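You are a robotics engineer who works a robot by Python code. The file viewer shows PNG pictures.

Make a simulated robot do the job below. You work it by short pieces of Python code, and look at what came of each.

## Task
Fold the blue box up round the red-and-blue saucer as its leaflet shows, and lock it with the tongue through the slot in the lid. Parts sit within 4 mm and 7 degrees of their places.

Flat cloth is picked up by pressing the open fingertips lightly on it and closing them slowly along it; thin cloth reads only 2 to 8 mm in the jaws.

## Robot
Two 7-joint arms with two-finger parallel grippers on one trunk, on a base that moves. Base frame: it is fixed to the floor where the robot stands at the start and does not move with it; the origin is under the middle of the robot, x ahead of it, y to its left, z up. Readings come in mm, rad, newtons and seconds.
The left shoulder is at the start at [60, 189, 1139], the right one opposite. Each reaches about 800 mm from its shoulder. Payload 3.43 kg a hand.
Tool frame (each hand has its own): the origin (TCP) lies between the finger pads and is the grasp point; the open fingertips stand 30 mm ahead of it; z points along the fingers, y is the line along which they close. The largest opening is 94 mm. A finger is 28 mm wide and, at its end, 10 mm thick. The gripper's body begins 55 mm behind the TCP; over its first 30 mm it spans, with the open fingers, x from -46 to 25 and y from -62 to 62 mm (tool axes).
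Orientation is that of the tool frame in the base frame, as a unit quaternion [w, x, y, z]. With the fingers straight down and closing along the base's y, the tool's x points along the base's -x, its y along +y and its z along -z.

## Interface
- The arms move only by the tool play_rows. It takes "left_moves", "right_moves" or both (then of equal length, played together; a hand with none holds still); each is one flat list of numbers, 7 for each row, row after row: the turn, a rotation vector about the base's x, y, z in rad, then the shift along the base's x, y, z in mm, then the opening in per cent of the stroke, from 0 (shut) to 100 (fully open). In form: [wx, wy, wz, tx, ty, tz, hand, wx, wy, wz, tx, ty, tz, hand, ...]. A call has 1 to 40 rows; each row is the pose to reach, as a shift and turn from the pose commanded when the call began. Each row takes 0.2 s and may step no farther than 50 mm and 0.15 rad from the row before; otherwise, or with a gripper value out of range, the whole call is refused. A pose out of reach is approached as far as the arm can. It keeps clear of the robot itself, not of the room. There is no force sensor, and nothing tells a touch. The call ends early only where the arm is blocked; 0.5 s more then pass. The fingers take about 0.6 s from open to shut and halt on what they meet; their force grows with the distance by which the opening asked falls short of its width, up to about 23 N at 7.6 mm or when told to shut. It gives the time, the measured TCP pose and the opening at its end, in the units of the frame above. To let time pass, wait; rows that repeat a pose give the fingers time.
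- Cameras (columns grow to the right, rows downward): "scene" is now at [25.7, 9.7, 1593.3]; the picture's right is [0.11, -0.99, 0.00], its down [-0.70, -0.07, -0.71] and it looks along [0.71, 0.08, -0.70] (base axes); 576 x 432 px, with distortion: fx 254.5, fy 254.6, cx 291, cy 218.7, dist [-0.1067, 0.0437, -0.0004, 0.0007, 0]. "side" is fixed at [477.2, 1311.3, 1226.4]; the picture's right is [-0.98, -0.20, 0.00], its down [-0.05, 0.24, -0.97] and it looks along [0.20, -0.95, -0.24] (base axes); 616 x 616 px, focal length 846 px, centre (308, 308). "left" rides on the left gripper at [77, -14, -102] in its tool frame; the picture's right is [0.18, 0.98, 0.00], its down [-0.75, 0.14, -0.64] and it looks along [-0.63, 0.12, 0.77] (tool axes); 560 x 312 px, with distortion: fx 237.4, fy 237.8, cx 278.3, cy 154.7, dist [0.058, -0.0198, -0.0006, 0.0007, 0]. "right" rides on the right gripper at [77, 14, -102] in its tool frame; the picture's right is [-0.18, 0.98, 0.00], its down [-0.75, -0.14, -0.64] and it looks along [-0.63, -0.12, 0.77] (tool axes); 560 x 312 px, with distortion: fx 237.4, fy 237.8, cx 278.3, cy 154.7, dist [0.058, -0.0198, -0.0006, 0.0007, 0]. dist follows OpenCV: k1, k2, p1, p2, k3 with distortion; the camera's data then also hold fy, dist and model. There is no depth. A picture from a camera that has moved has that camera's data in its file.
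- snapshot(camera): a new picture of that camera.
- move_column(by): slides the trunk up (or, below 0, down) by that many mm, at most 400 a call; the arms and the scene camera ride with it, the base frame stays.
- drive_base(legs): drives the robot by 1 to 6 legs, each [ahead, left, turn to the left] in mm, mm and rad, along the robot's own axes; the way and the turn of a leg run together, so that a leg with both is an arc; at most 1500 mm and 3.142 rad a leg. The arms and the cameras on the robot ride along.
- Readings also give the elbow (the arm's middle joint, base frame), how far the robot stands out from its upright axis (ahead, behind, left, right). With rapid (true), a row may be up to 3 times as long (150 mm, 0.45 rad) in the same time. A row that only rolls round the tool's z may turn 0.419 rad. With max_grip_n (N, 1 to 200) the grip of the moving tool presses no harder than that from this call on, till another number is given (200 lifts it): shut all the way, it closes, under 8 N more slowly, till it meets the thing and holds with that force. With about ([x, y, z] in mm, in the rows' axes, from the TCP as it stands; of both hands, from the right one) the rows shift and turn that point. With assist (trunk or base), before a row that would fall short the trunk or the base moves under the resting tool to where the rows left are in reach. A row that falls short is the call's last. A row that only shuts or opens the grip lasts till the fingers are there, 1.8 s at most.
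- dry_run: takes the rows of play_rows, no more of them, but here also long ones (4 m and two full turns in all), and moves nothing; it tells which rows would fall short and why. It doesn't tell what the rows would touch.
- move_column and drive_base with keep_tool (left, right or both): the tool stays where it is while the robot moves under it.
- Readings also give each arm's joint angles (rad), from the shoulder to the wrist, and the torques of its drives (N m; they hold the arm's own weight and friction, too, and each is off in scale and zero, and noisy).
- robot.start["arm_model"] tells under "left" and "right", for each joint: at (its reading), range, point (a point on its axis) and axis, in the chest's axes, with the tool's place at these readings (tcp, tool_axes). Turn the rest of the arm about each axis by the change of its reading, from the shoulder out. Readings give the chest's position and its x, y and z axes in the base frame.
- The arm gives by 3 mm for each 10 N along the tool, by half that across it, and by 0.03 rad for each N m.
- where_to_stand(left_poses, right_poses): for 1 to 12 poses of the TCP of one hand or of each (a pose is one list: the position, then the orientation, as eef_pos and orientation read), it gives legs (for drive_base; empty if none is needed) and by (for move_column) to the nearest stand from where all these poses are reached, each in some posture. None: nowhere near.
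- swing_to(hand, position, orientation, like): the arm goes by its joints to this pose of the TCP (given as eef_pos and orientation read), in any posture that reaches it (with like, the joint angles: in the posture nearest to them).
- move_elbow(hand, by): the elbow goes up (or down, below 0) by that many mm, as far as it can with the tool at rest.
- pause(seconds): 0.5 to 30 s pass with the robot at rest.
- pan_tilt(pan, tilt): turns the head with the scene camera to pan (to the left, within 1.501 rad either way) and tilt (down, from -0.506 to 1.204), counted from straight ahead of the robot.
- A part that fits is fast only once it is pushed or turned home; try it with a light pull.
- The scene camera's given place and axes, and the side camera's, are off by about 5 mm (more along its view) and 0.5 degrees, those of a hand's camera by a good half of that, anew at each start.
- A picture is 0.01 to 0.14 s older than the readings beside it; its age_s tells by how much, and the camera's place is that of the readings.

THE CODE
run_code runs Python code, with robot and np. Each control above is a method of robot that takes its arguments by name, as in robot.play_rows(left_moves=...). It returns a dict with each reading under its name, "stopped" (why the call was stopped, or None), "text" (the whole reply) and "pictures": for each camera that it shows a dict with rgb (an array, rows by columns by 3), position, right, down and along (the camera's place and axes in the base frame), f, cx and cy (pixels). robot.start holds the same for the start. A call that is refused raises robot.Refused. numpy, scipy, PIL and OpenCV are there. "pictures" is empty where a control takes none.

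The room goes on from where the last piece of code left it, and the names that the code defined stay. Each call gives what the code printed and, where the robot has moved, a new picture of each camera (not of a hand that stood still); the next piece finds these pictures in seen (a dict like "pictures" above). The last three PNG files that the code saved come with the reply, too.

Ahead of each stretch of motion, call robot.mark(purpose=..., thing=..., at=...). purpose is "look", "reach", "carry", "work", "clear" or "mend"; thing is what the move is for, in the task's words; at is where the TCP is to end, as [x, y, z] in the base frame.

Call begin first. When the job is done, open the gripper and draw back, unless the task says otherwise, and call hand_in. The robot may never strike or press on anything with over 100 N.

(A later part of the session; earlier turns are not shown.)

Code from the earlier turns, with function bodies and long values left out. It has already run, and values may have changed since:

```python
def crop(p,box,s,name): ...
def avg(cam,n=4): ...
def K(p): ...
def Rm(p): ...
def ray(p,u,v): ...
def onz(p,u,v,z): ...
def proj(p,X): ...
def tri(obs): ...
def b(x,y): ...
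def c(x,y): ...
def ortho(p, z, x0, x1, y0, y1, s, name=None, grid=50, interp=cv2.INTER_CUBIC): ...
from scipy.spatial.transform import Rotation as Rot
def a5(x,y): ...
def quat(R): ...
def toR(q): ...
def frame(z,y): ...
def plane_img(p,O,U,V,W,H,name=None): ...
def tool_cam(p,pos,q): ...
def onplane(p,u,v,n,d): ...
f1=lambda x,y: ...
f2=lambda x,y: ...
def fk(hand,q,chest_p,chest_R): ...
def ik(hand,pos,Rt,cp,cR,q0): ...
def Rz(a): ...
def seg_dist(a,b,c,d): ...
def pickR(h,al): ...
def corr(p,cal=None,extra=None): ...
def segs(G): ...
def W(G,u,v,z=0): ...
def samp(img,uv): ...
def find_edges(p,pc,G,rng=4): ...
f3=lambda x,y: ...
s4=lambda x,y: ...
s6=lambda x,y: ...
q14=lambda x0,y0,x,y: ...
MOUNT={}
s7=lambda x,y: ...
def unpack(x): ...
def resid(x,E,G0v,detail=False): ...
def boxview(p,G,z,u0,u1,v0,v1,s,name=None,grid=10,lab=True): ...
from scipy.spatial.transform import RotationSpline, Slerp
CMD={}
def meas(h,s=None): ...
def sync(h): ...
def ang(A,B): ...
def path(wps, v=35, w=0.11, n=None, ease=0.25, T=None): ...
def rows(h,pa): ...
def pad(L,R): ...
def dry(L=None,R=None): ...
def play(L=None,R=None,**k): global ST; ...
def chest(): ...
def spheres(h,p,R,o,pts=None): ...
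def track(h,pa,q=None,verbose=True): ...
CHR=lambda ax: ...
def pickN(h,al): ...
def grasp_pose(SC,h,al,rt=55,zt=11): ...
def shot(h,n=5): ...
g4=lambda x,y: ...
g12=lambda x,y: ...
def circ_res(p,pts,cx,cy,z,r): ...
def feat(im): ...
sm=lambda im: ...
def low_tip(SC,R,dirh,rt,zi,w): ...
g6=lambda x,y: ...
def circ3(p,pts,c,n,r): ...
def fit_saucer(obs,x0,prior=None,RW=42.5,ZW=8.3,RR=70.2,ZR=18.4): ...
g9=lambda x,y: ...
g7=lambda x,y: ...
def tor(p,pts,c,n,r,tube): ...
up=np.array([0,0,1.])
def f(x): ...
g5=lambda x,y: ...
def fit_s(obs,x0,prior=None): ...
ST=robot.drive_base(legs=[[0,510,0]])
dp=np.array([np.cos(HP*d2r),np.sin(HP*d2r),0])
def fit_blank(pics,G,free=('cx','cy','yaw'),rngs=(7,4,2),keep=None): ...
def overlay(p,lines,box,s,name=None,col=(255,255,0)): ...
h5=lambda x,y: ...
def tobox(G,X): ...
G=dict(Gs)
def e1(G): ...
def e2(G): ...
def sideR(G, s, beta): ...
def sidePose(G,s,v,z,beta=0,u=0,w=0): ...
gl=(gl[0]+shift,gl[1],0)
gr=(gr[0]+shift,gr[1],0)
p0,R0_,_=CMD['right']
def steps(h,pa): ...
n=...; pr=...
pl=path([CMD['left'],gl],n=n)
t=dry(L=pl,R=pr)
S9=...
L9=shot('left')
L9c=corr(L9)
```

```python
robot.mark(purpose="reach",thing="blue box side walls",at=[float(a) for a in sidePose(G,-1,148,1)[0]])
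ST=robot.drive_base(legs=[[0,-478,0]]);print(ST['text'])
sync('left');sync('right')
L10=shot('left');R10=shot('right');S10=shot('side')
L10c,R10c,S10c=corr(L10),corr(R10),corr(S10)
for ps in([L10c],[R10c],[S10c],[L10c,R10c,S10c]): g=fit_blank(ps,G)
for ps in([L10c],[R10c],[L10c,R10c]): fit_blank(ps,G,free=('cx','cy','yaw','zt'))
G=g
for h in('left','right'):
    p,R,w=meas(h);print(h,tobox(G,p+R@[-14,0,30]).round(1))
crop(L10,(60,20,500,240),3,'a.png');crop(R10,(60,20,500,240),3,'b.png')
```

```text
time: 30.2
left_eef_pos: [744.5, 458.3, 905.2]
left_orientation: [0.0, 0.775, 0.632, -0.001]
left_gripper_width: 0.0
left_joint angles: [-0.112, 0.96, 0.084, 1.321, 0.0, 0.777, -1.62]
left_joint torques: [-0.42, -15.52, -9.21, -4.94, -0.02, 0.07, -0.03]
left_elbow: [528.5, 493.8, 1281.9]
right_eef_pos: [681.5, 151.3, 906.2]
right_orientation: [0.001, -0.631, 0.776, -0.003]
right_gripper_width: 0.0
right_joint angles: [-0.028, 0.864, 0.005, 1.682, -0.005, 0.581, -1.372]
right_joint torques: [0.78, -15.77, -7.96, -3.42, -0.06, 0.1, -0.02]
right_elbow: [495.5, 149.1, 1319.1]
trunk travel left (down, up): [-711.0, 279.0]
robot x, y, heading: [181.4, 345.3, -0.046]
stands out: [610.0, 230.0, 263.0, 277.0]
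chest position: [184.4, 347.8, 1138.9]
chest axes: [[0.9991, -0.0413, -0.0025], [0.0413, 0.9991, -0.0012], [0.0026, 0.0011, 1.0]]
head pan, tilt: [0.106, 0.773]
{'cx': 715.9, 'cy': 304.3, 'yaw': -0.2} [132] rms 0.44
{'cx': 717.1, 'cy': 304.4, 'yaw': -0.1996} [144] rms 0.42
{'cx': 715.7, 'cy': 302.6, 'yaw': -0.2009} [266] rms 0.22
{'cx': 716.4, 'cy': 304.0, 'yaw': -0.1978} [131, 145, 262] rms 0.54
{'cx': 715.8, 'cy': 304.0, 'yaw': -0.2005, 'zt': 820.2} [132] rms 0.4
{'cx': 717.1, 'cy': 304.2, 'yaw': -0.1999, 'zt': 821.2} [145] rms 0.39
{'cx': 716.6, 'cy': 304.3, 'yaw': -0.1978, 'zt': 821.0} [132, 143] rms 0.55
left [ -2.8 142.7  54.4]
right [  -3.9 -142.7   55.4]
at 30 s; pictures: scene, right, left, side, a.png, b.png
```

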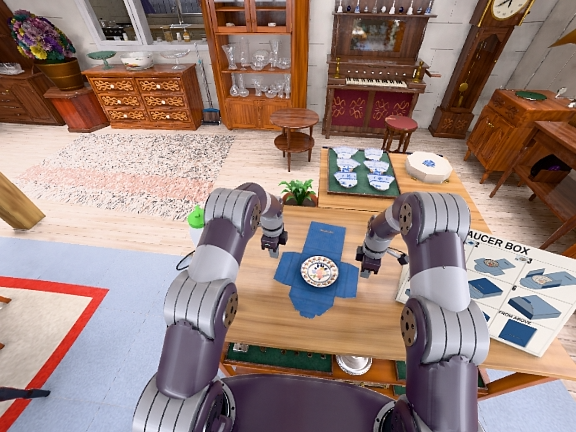

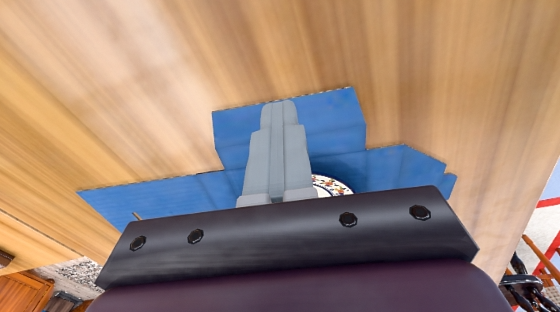

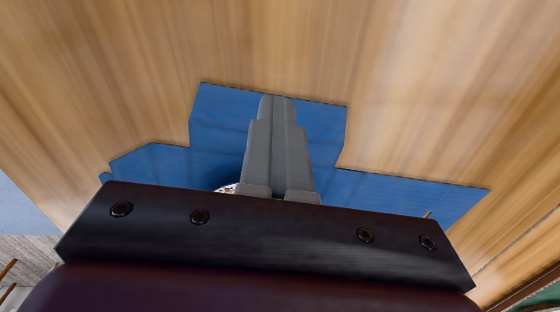

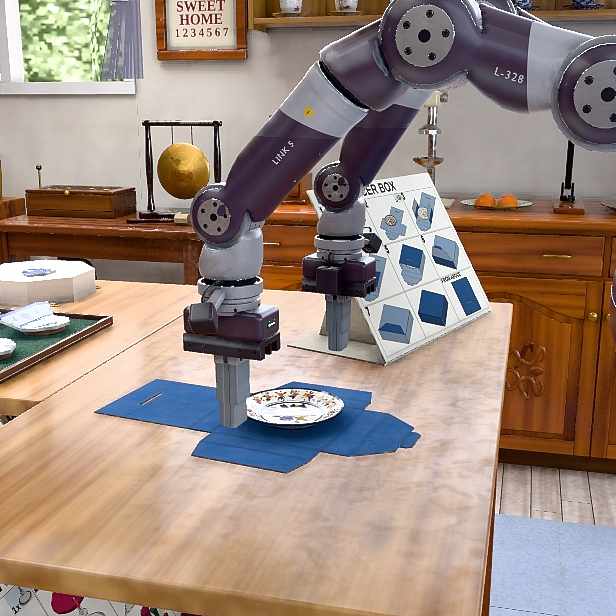

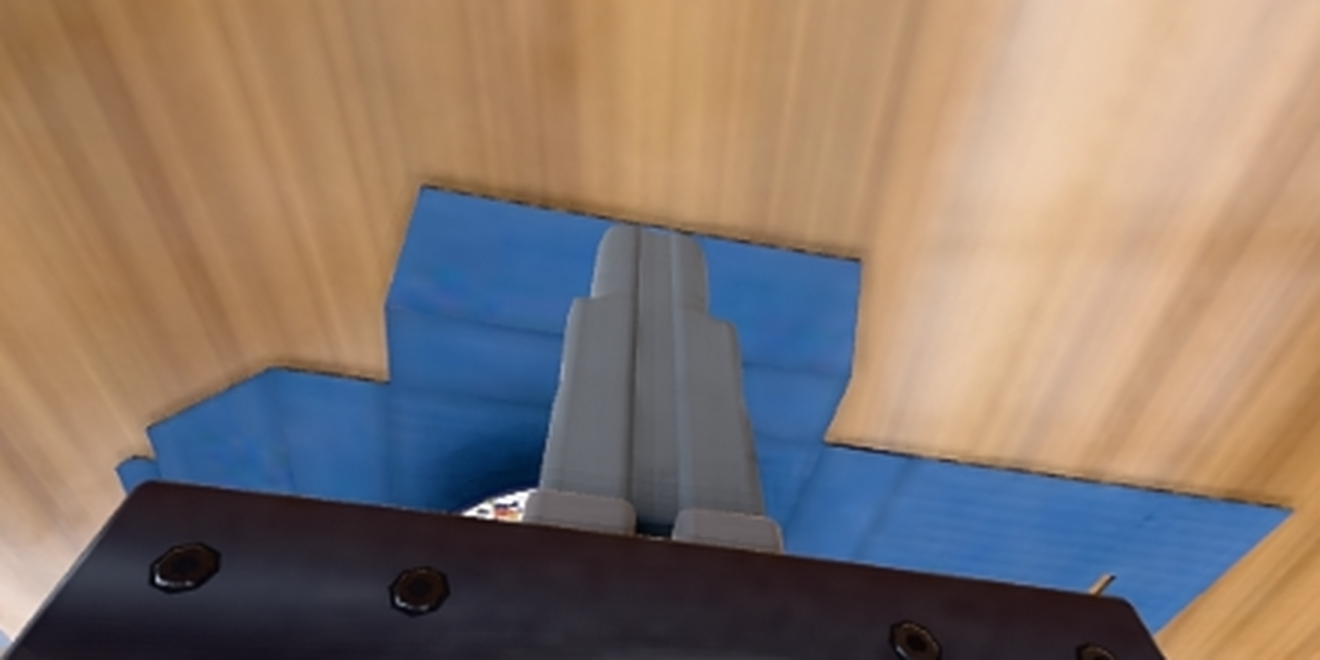

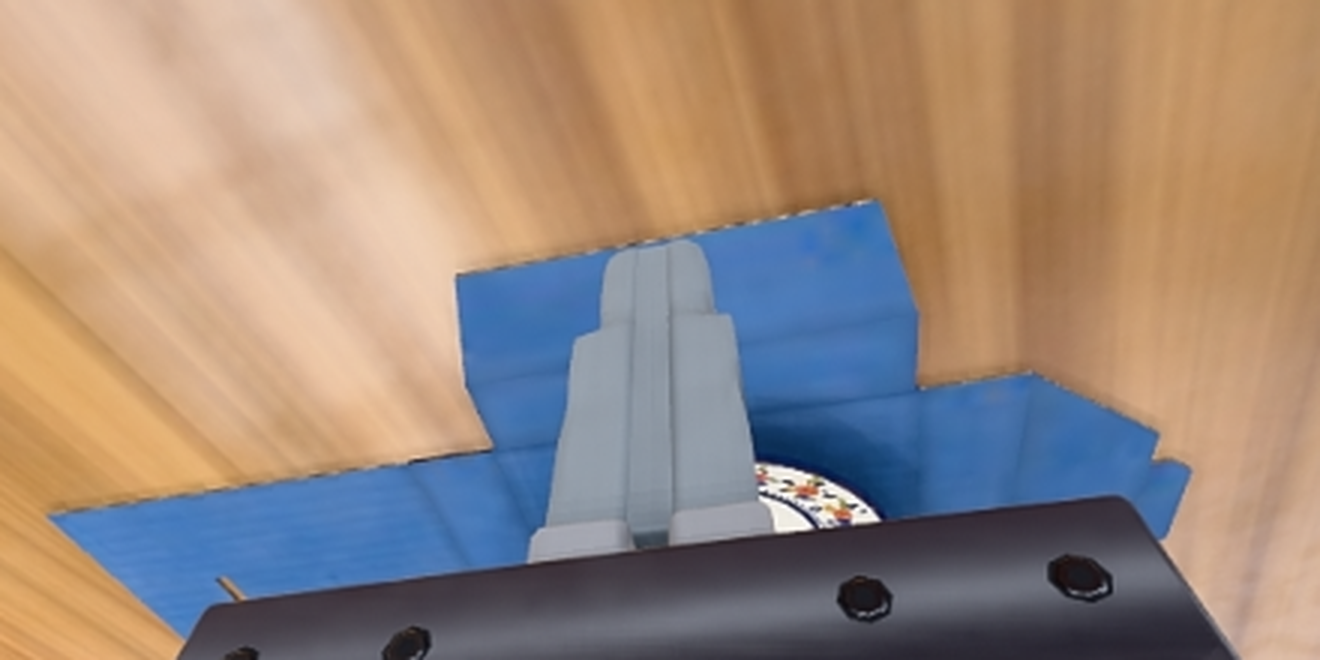

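```python
G.update(cx=716.5,cy=304.3,yaw=-0.1997,zt=820.7)
def hcam(p):
    # hand camera placed by the tool's reading and the calibrated mount
    m=corr(MOUNT[p['hand']]); d=dict(p); d['position']=p['tcp']+p['Rt']@m['position']
    for k in('right','down','along'): d[k]=p['Rt']@m[k]
    return d
def tip(h,G_=None,pt=(-14,0,30)):
    p,R,w=meas(h); return tobox(G_ or G,p+R@np.array(pt,float))
for p in(L10,R10):
    g=fit_blank([hcam(p)],G,free=('cx','cy','yaw','zt')); print(p['hand'],tip(p['hand'],g).round(2),tip(p['hand']).round(2))
UC=-3
pl=path([CMD['left'],sidePose(G,1,148.5,14,-1.5,UC),sidePose(G,1,148.3,1.0,-1.5,UC)],T=[3,2.5],n=7)
pr=path([CMD['right'],sidePose(G,-1,148.5,14,-1.5,UC),sidePose(G,-1,148.3,1.0,-1.5,UC)],T=[3,2.5],n=7)
res=track('right',pr,verbose=False);print('leaf',min(r_[2] for r_ in res))
if min(r_[2] for r_ in res)>20:
    play(L=pl,R=pr)
    L11=shot('left');R11=shot('right');S11=shot('side')
    for p in(L11,R11):
        g=fit_blank([hcam(p)],G,free=('cx','cy','yaw','zt')); print(p['hand'],tip(p['hand'],g).round(2),tip(p['hand']).round(2))
    crop(L11,(170,60,390,200),5,'a.png');crop(R11,(170,60,390,200),5,'b.png');crop(S11,(180,340,400,490),5,'c.png')
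```

```text
{'cx': 716.3, 'cy': 305.3, 'yaw': -0.1978, 'zt': 821.0} [132] rms 0.3
left [ -2.47 141.51  54.25] [ -3.18 142.45  54.52]
{'cx': 716.1, 'cy': 304.6, 'yaw': -0.1979, 'zt': 820.2} [145] rms 0.41
right [  -3.54 -143.23   55.96] [  -3.7  -142.97   55.47]
leaf 49.020244854479884
left t 31.8 pos [747.2 460.9 852.4] err [ 1.6 -2.3  0.3] rot err deg [-0.27  0.1  -0.16] w 0.0 q [-0.112, 1.066, 0.115, 1.264, -0.035, 0.693, -1.593] tau [-0.03, -16.45, -8.6, -3.77, -0.03, -0.03, 0.03]
right t 31.8 pos [682.5 145.  851.8] err [ 1.  -1.6 -0.3] rot err deg [-0.13  0.03  0.16] w 0.0 q [-0.03, 0.986, 0.044, 1.609, -0.059, 0.506, -1.332] tau [0.24, -17.17, -7.95, -2.72, -0.07, 0.06, 0.02]
{'cx': 717.4, 'cy': 303.5, 'yaw': -0.1964, 'zt': 820.1} [67] rms 0.44
left [ -1.57 146.87   2.04] [ -1.04 146.22   1.41]
{'cx': 716.5, 'cy': 302.7, 'yaw': -0.1981, 'zt': 819.4} [80] rms 0.61
right [  -2.31 -148.2     2.05] [  -1.76 -149.74    0.71]
at 32 s; pictures: scene, right, left, side, a.png, b.png, c.png
```

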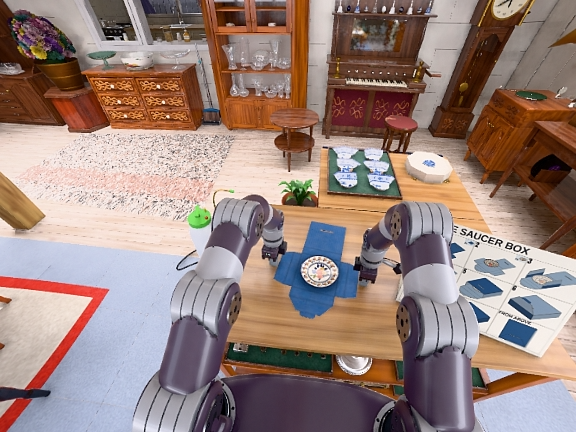

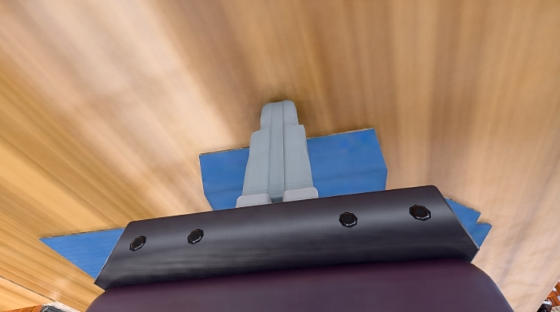

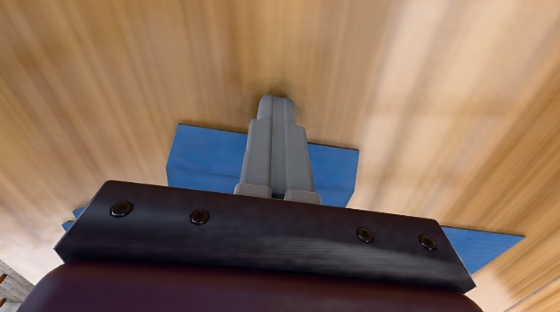

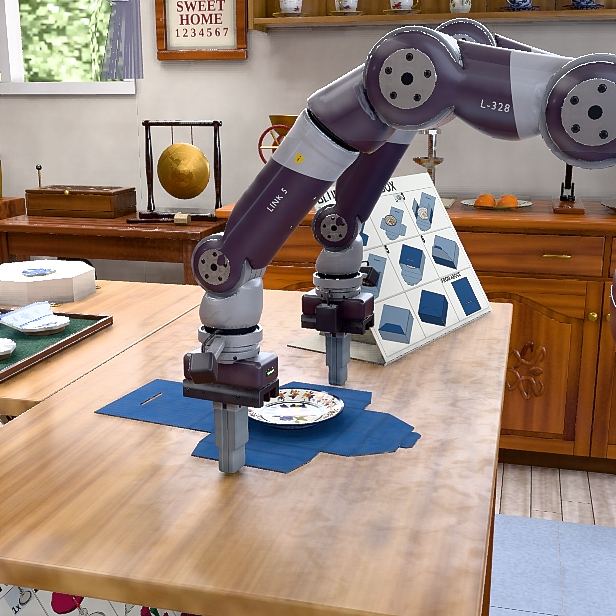

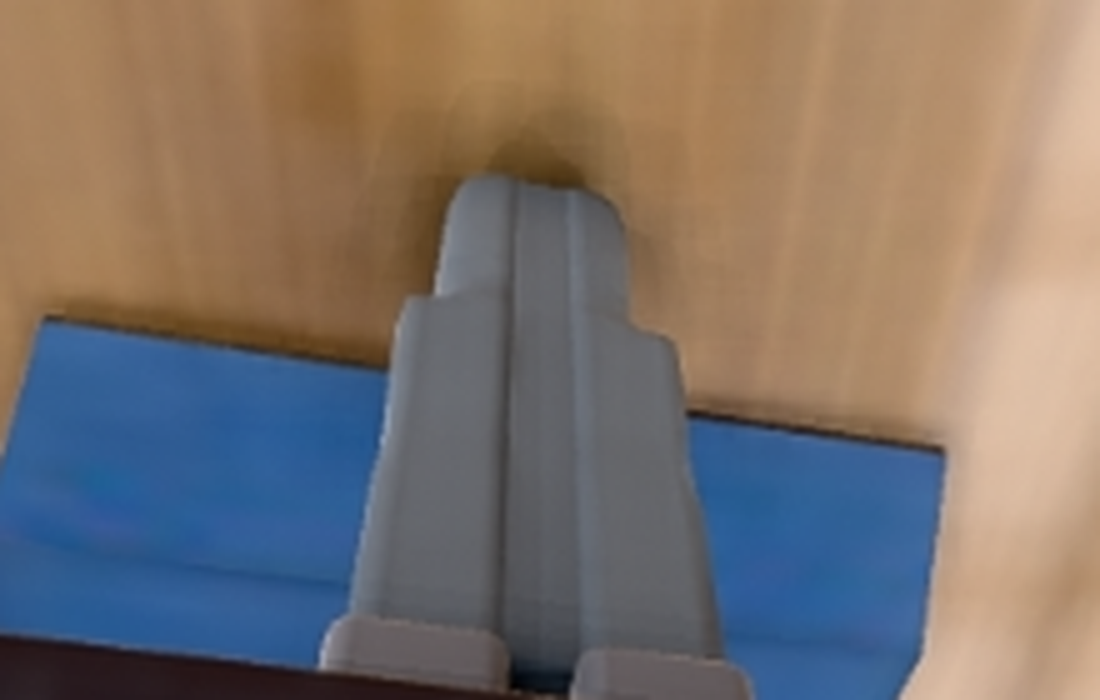

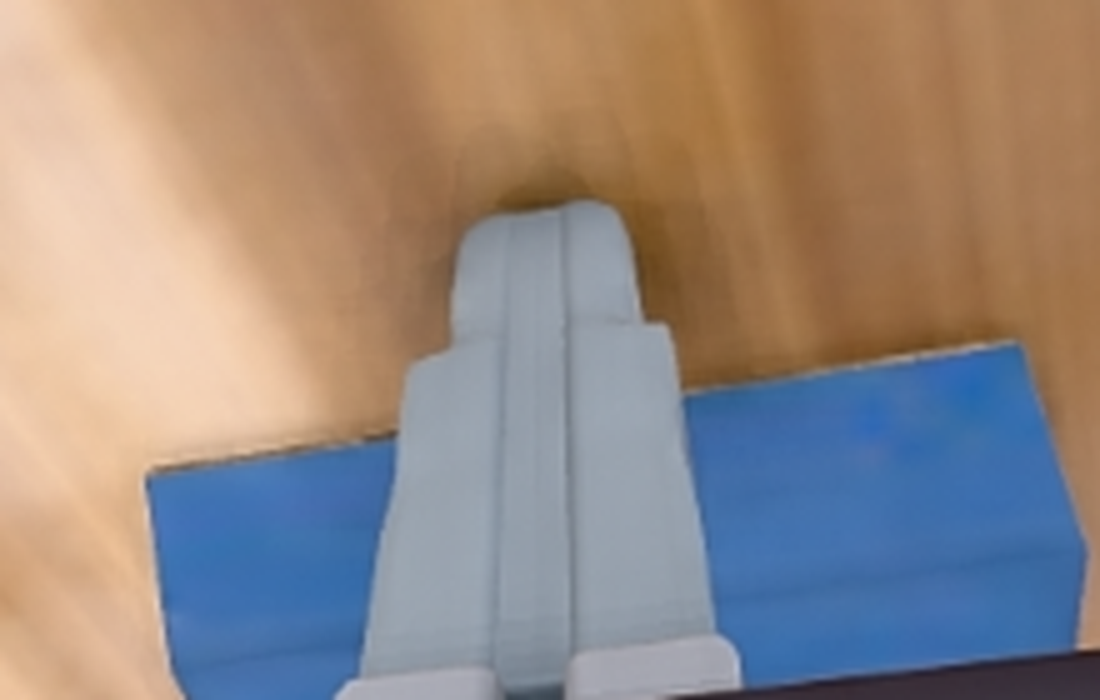

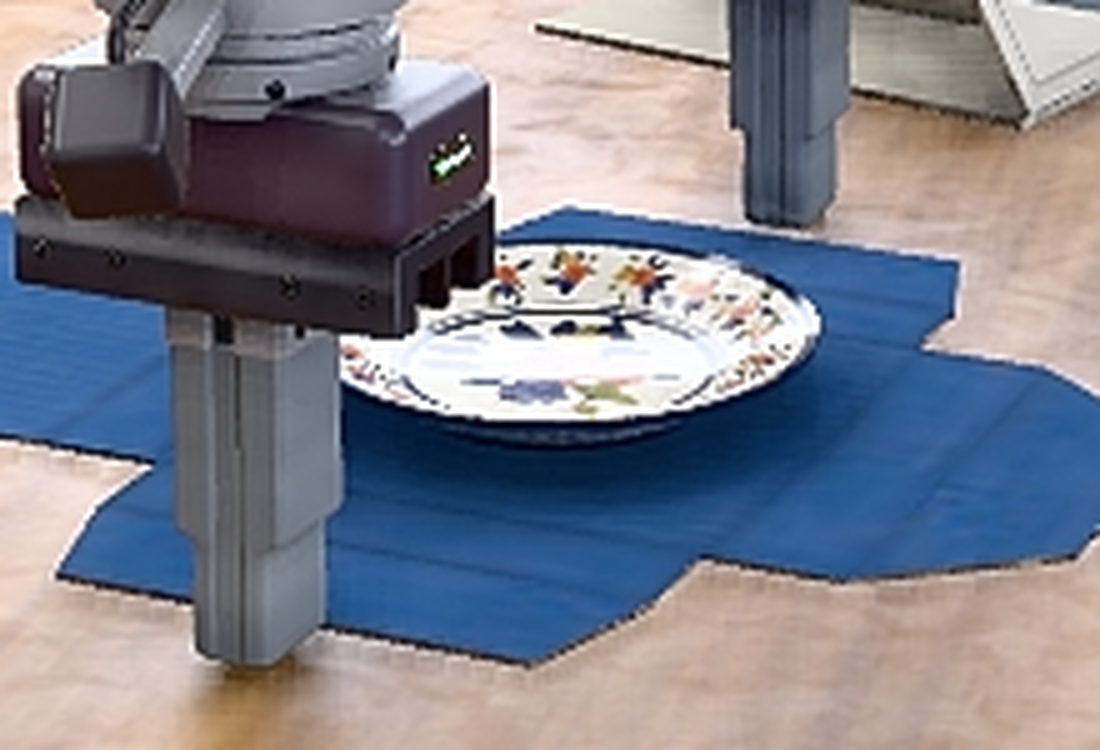

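```python
def rel(h,dv,dz,du=0,w=None):
    # shift from the commanded pose: dv outward (for that hand), dz up, du along the box
    s=1 if h=='left' else -1; p,R,o=CMD[h]; return (p+s*dv*e2(G)+dz*up+du*e1(G),R,o if w is None else w)
robot.mark(purpose="work",thing="blue box side walls",at=[float(a) for a in sidePose(G,-1,74,22)[0]])
pl=[rel('left',0,-1.5),rel('left',0,-2.6),rel('left',-0.9,-2.6),rel('left',-1.8,-2.6)]
pr=[rel('right',0,-1.5),rel('right',0,-2.6),rel('right',-1.5,-2.6),rel('right',-3.0,-2.6)]
play(L=pl,R=pr)
def look2(free=('cx','cy','yaw','zt')):
    global Lx,Rx,Sx
    Lx=shot('left');Rx=shot('right');Sx=shot('side')
    for p in(Lx,Rx):
        try:
            g=fit_blank([hcam(p)],G,free=free); print(p['hand'],'cam',tip(p['hand'],g).round(2),'reading',tip(p['hand']).round(2))
        except Exception as e: print(e)
    crop(Lx,(170,60,390,200),5,'a.png');crop(Rx,(170,60,390,200),5,'b.png');crop(Sx,(180,340,400,490),5,'c.png')
look2()
```

```text
left t 33.0 pos [747.1 460.8 850.8] err [ 1.9 -0.6  1.3] rot err deg [-0.27  0.1  -0.16] w 0.0 q [-0.113, 1.073, 0.115, 1.258, -0.037, 0.691, -1.59] tau [-0.85, -15.04, -8.09, -4.01, 0.33, -0.04, 0.02]
right t 33.0 pos [682.5 148.5 849.2] err [ 0.4 -1.  -0.3] rot err deg [-0.29  0.04 -0.  ] w 0.0 q [-0.037, 0.99, 0.045, 1.606, -0.065, 0.506, -1.319] tau [-0.8, -15.79, -7.64, -3.27, 0.19, -0.1, -0.04]
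{'cx': 717.5, 'cy': 304.5, 'yaw': -0.1959, 'zt': 821.0} [68] rms 0.51
left cam [ -1.5  145.76  -0.45] reading [ -1.11 146.1   -0.19]
{'cx': 717.6, 'cy': 304.7, 'yaw': -0.2012, 'zt': 818.8} [79] rms 0.66
right cam [-3.1600e+00 -1.4702e+02 -4.0000e-02] reading [  -2.41 -146.39   -1.92]
at 33 s; pictures: scene, side, a.png, b.png, c.png
```

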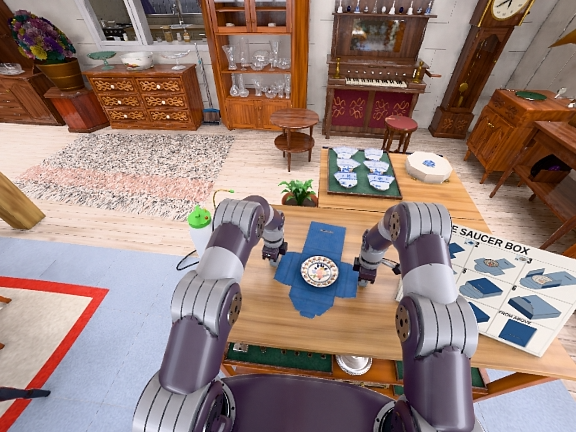

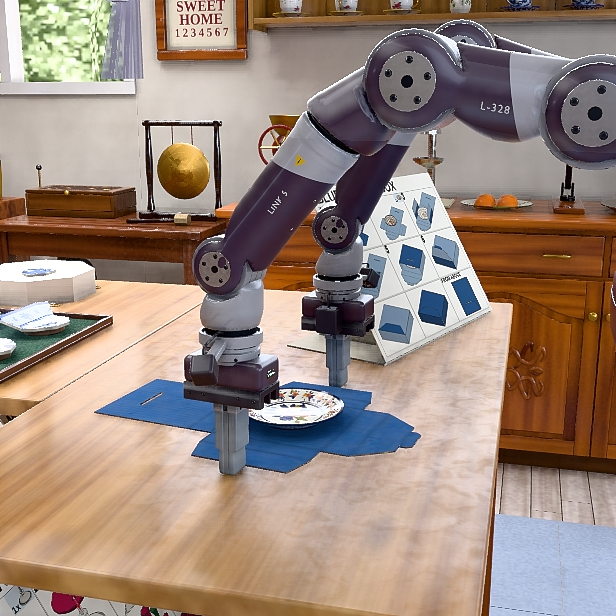

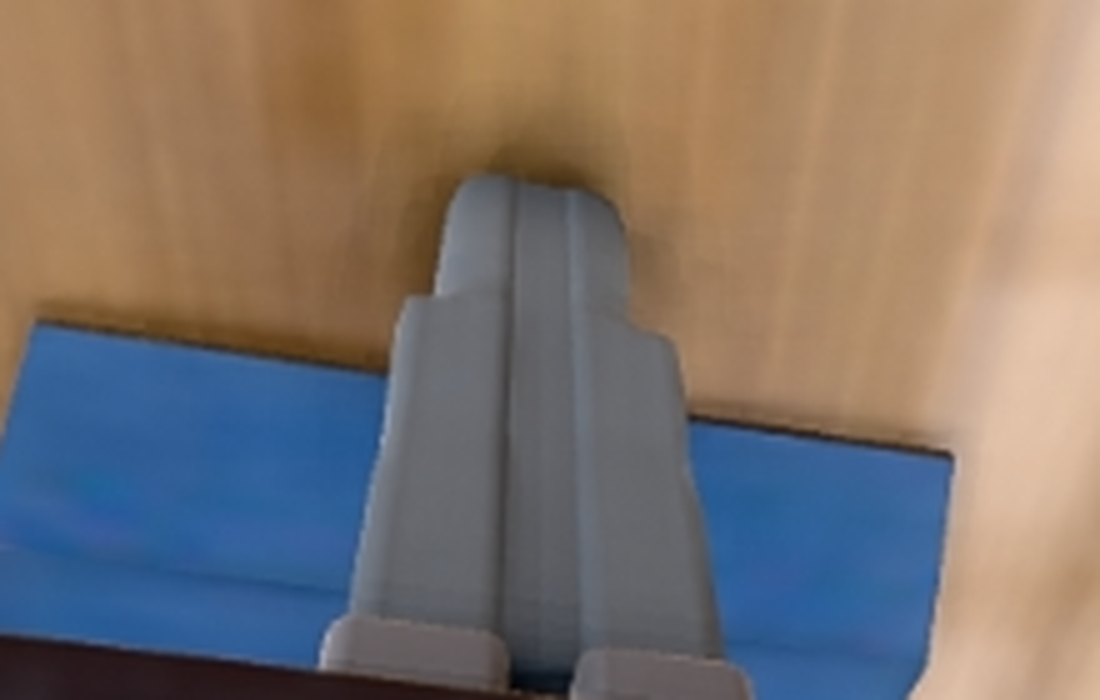

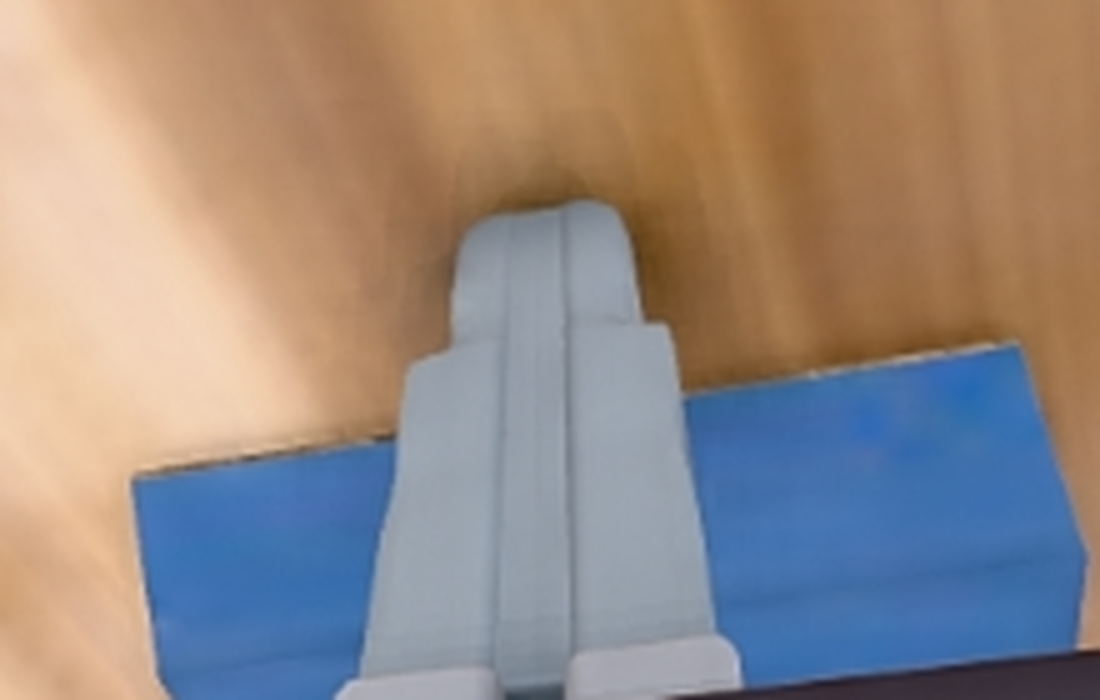

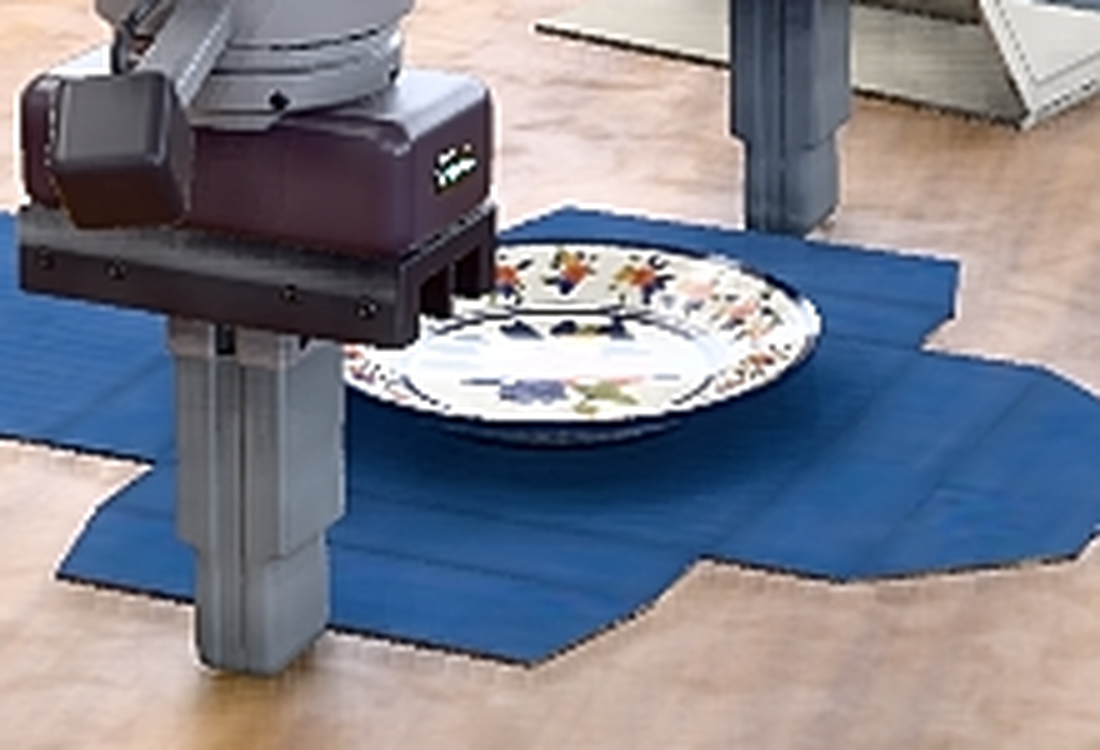

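```python
pl=[rel('left',-1.0,0.1),rel('left',-2.0,0.2)]
pr=[rel('right',-1.6,0.1),rel('right',-3.2,0.2)]
play(L=pl,R=pr)
look2()
```

```text
left t 33.9 pos [745.7 459.9 851.3] err [0.9 0.4 1.6] rot err deg [-0.05 -0.17 -0.17] w 0.0 q [-0.119, 1.068, 0.117, 1.264, -0.042, 0.688, -1.583] tau [-1.62, -16.29, -8.42, -3.79, 0.83, 0.09, 0.01]
right t 33.9 pos [682.2 150.5 850.7] err [-0.5 -2.2  1. ] rot err deg [-0.38 -0.03 -0.16] w 0.0 q [-0.042, 0.99, 0.045, 1.606, -0.066, 0.506, -1.311] tau [-2.68, -16.25, -7.42, -2.83, 0.49, -0.19, 0.02]
{'cx': 717.2, 'cy': 305.7, 'yaw': -0.1981, 'zt': 821.7} [70] rms 0.28
left cam [ -2.39 143.56  -0.79] reading [ -2.19 145.08   0.25]
{'cx': 716.8, 'cy': 303.9, 'yaw': -0.2028, 'zt': 820.6} [79] rms 0.54
right cam [  -2.94 -144.25   -0.38] reading [  -3.01 -144.53   -0.44]
at 34 s; pictures: scene, side, a.png, b.png, c.png
```

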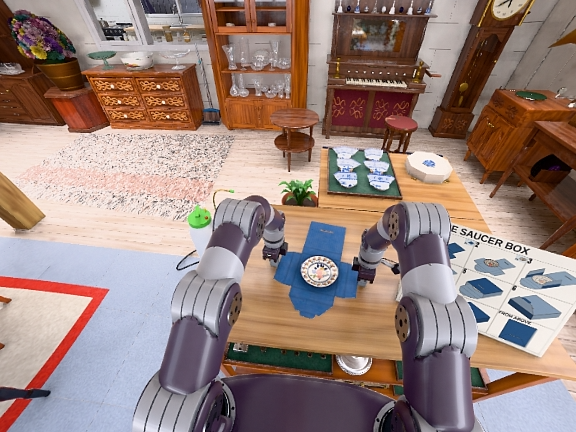

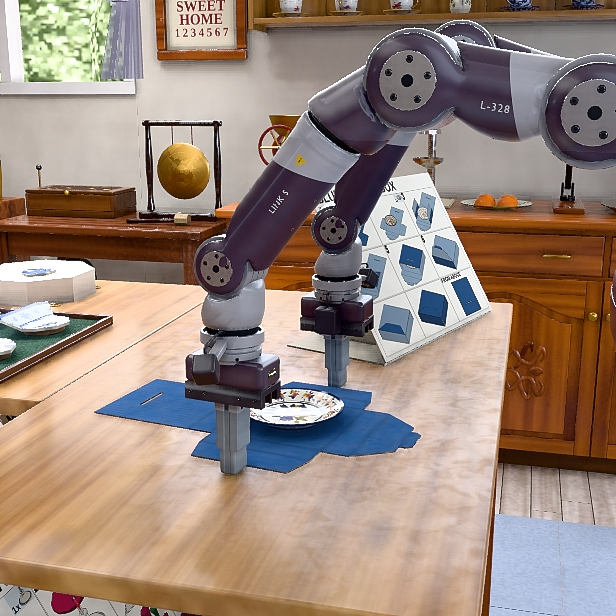

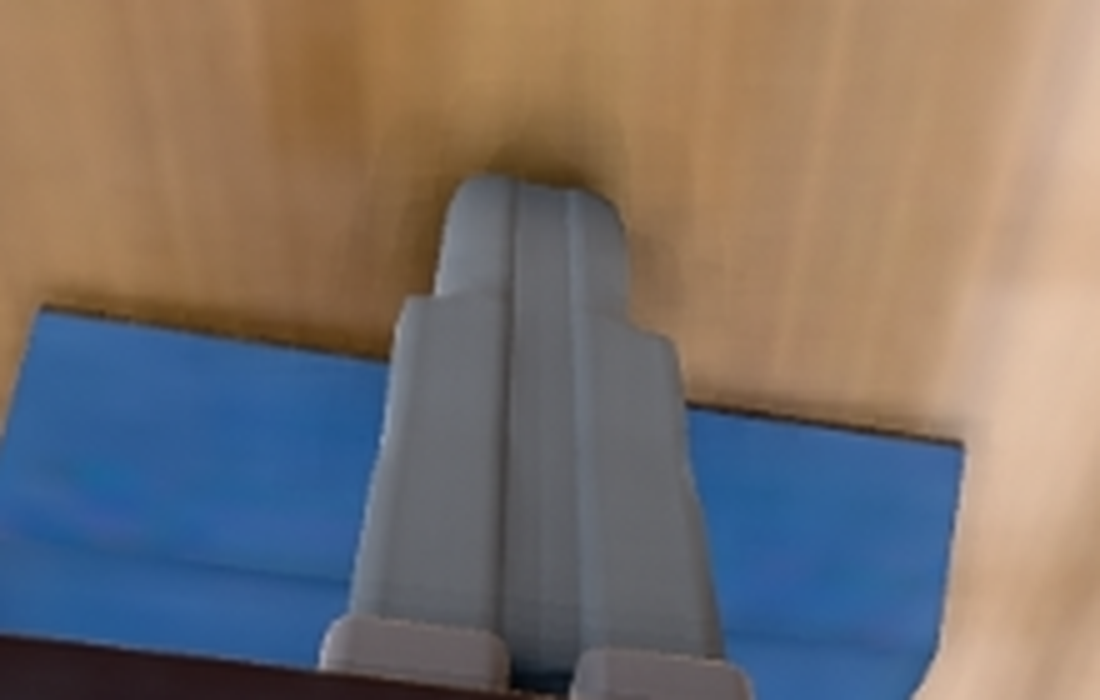

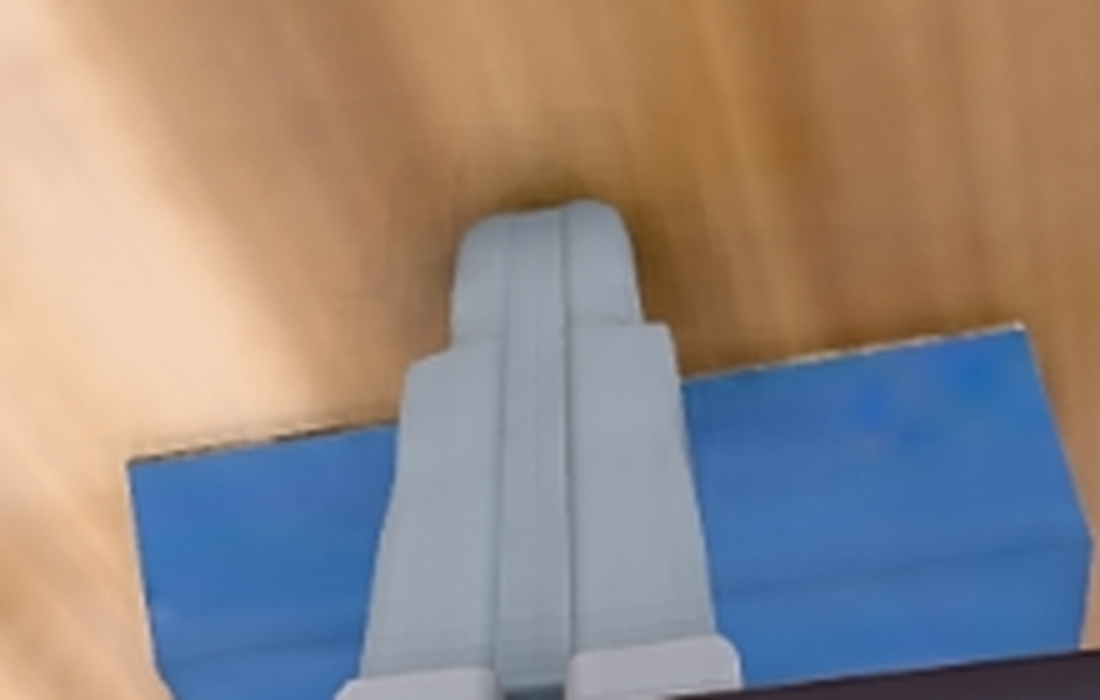

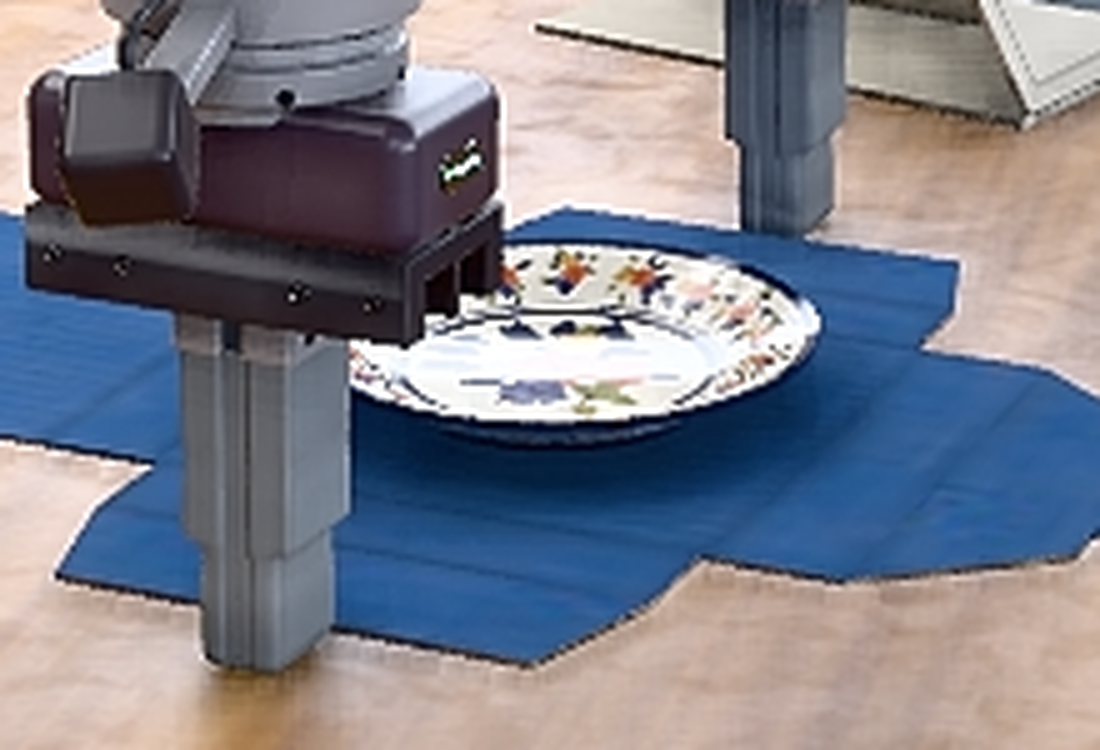

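```python
BASE={h:CMD[h] for h in CMD}
def arcrow(h,z,extra):
    s=1 if h=='left' else -1; p,R,o=BASE[h]; dv=70.1-np.sqrt(70.1**2-z**2)+extra
    return (p-s*dv*e2(G)+(z+0.5)*up,R,o)
zs=[1,3,5.5,8.5,12,16,20]; exs=[0,0.05,0.1,0.2,0.3,0.4,0.5]
play(L=[arcrow('left',z,e) for z,e in zip(zs,exs)],R=[arcrow('right',z,e) for z,e in zip(zs,exs)])
def look3(box=(180,320,420,490)):
    global Lx,Rx,Sx
    Lx=shot('left');Rx=shot('right');Sx=shot('side')
    for h in('left','right'): print(h,'tip',tip(h).round(1))
    crop(Lx,(120,40,440,220),3.6,'a.png');crop(Rx,(120,40,440,220),3.6,'b.png');crop(Sx,box,5,'c.png')
look3()
```

```text
left t 35.5 pos [745.6 454.2 871.4] err [ 1.4 -1.9  1.2] rot err deg [-0.05 -0.17 -0.17] w 0.0 q [-0.127, 1.025, 0.112, 1.286, -0.04, 0.716, -1.574] tau [0.27, -15.15, -8.35, -4.58, -0.02, 0.12, -0.03]
right t 35.5 pos [684.2 153.8 870.5] err [ 0.8 -2.2  0.3] rot err deg [-0.2   0.11 -0.  ] w 0.0 q [-0.051, 0.946, 0.037, 1.621, -0.056, 0.543, -1.316] tau [0.16, -16.31, -8.1, -3.46, -0.03, 0.2, -0.03]
left tip [ -1.2 139.5  20.3]
right tip [  -1.8 -140.8   19.4]
at 36 s; pictures: scene, right, left, side, a.png, b.png, c.png
```

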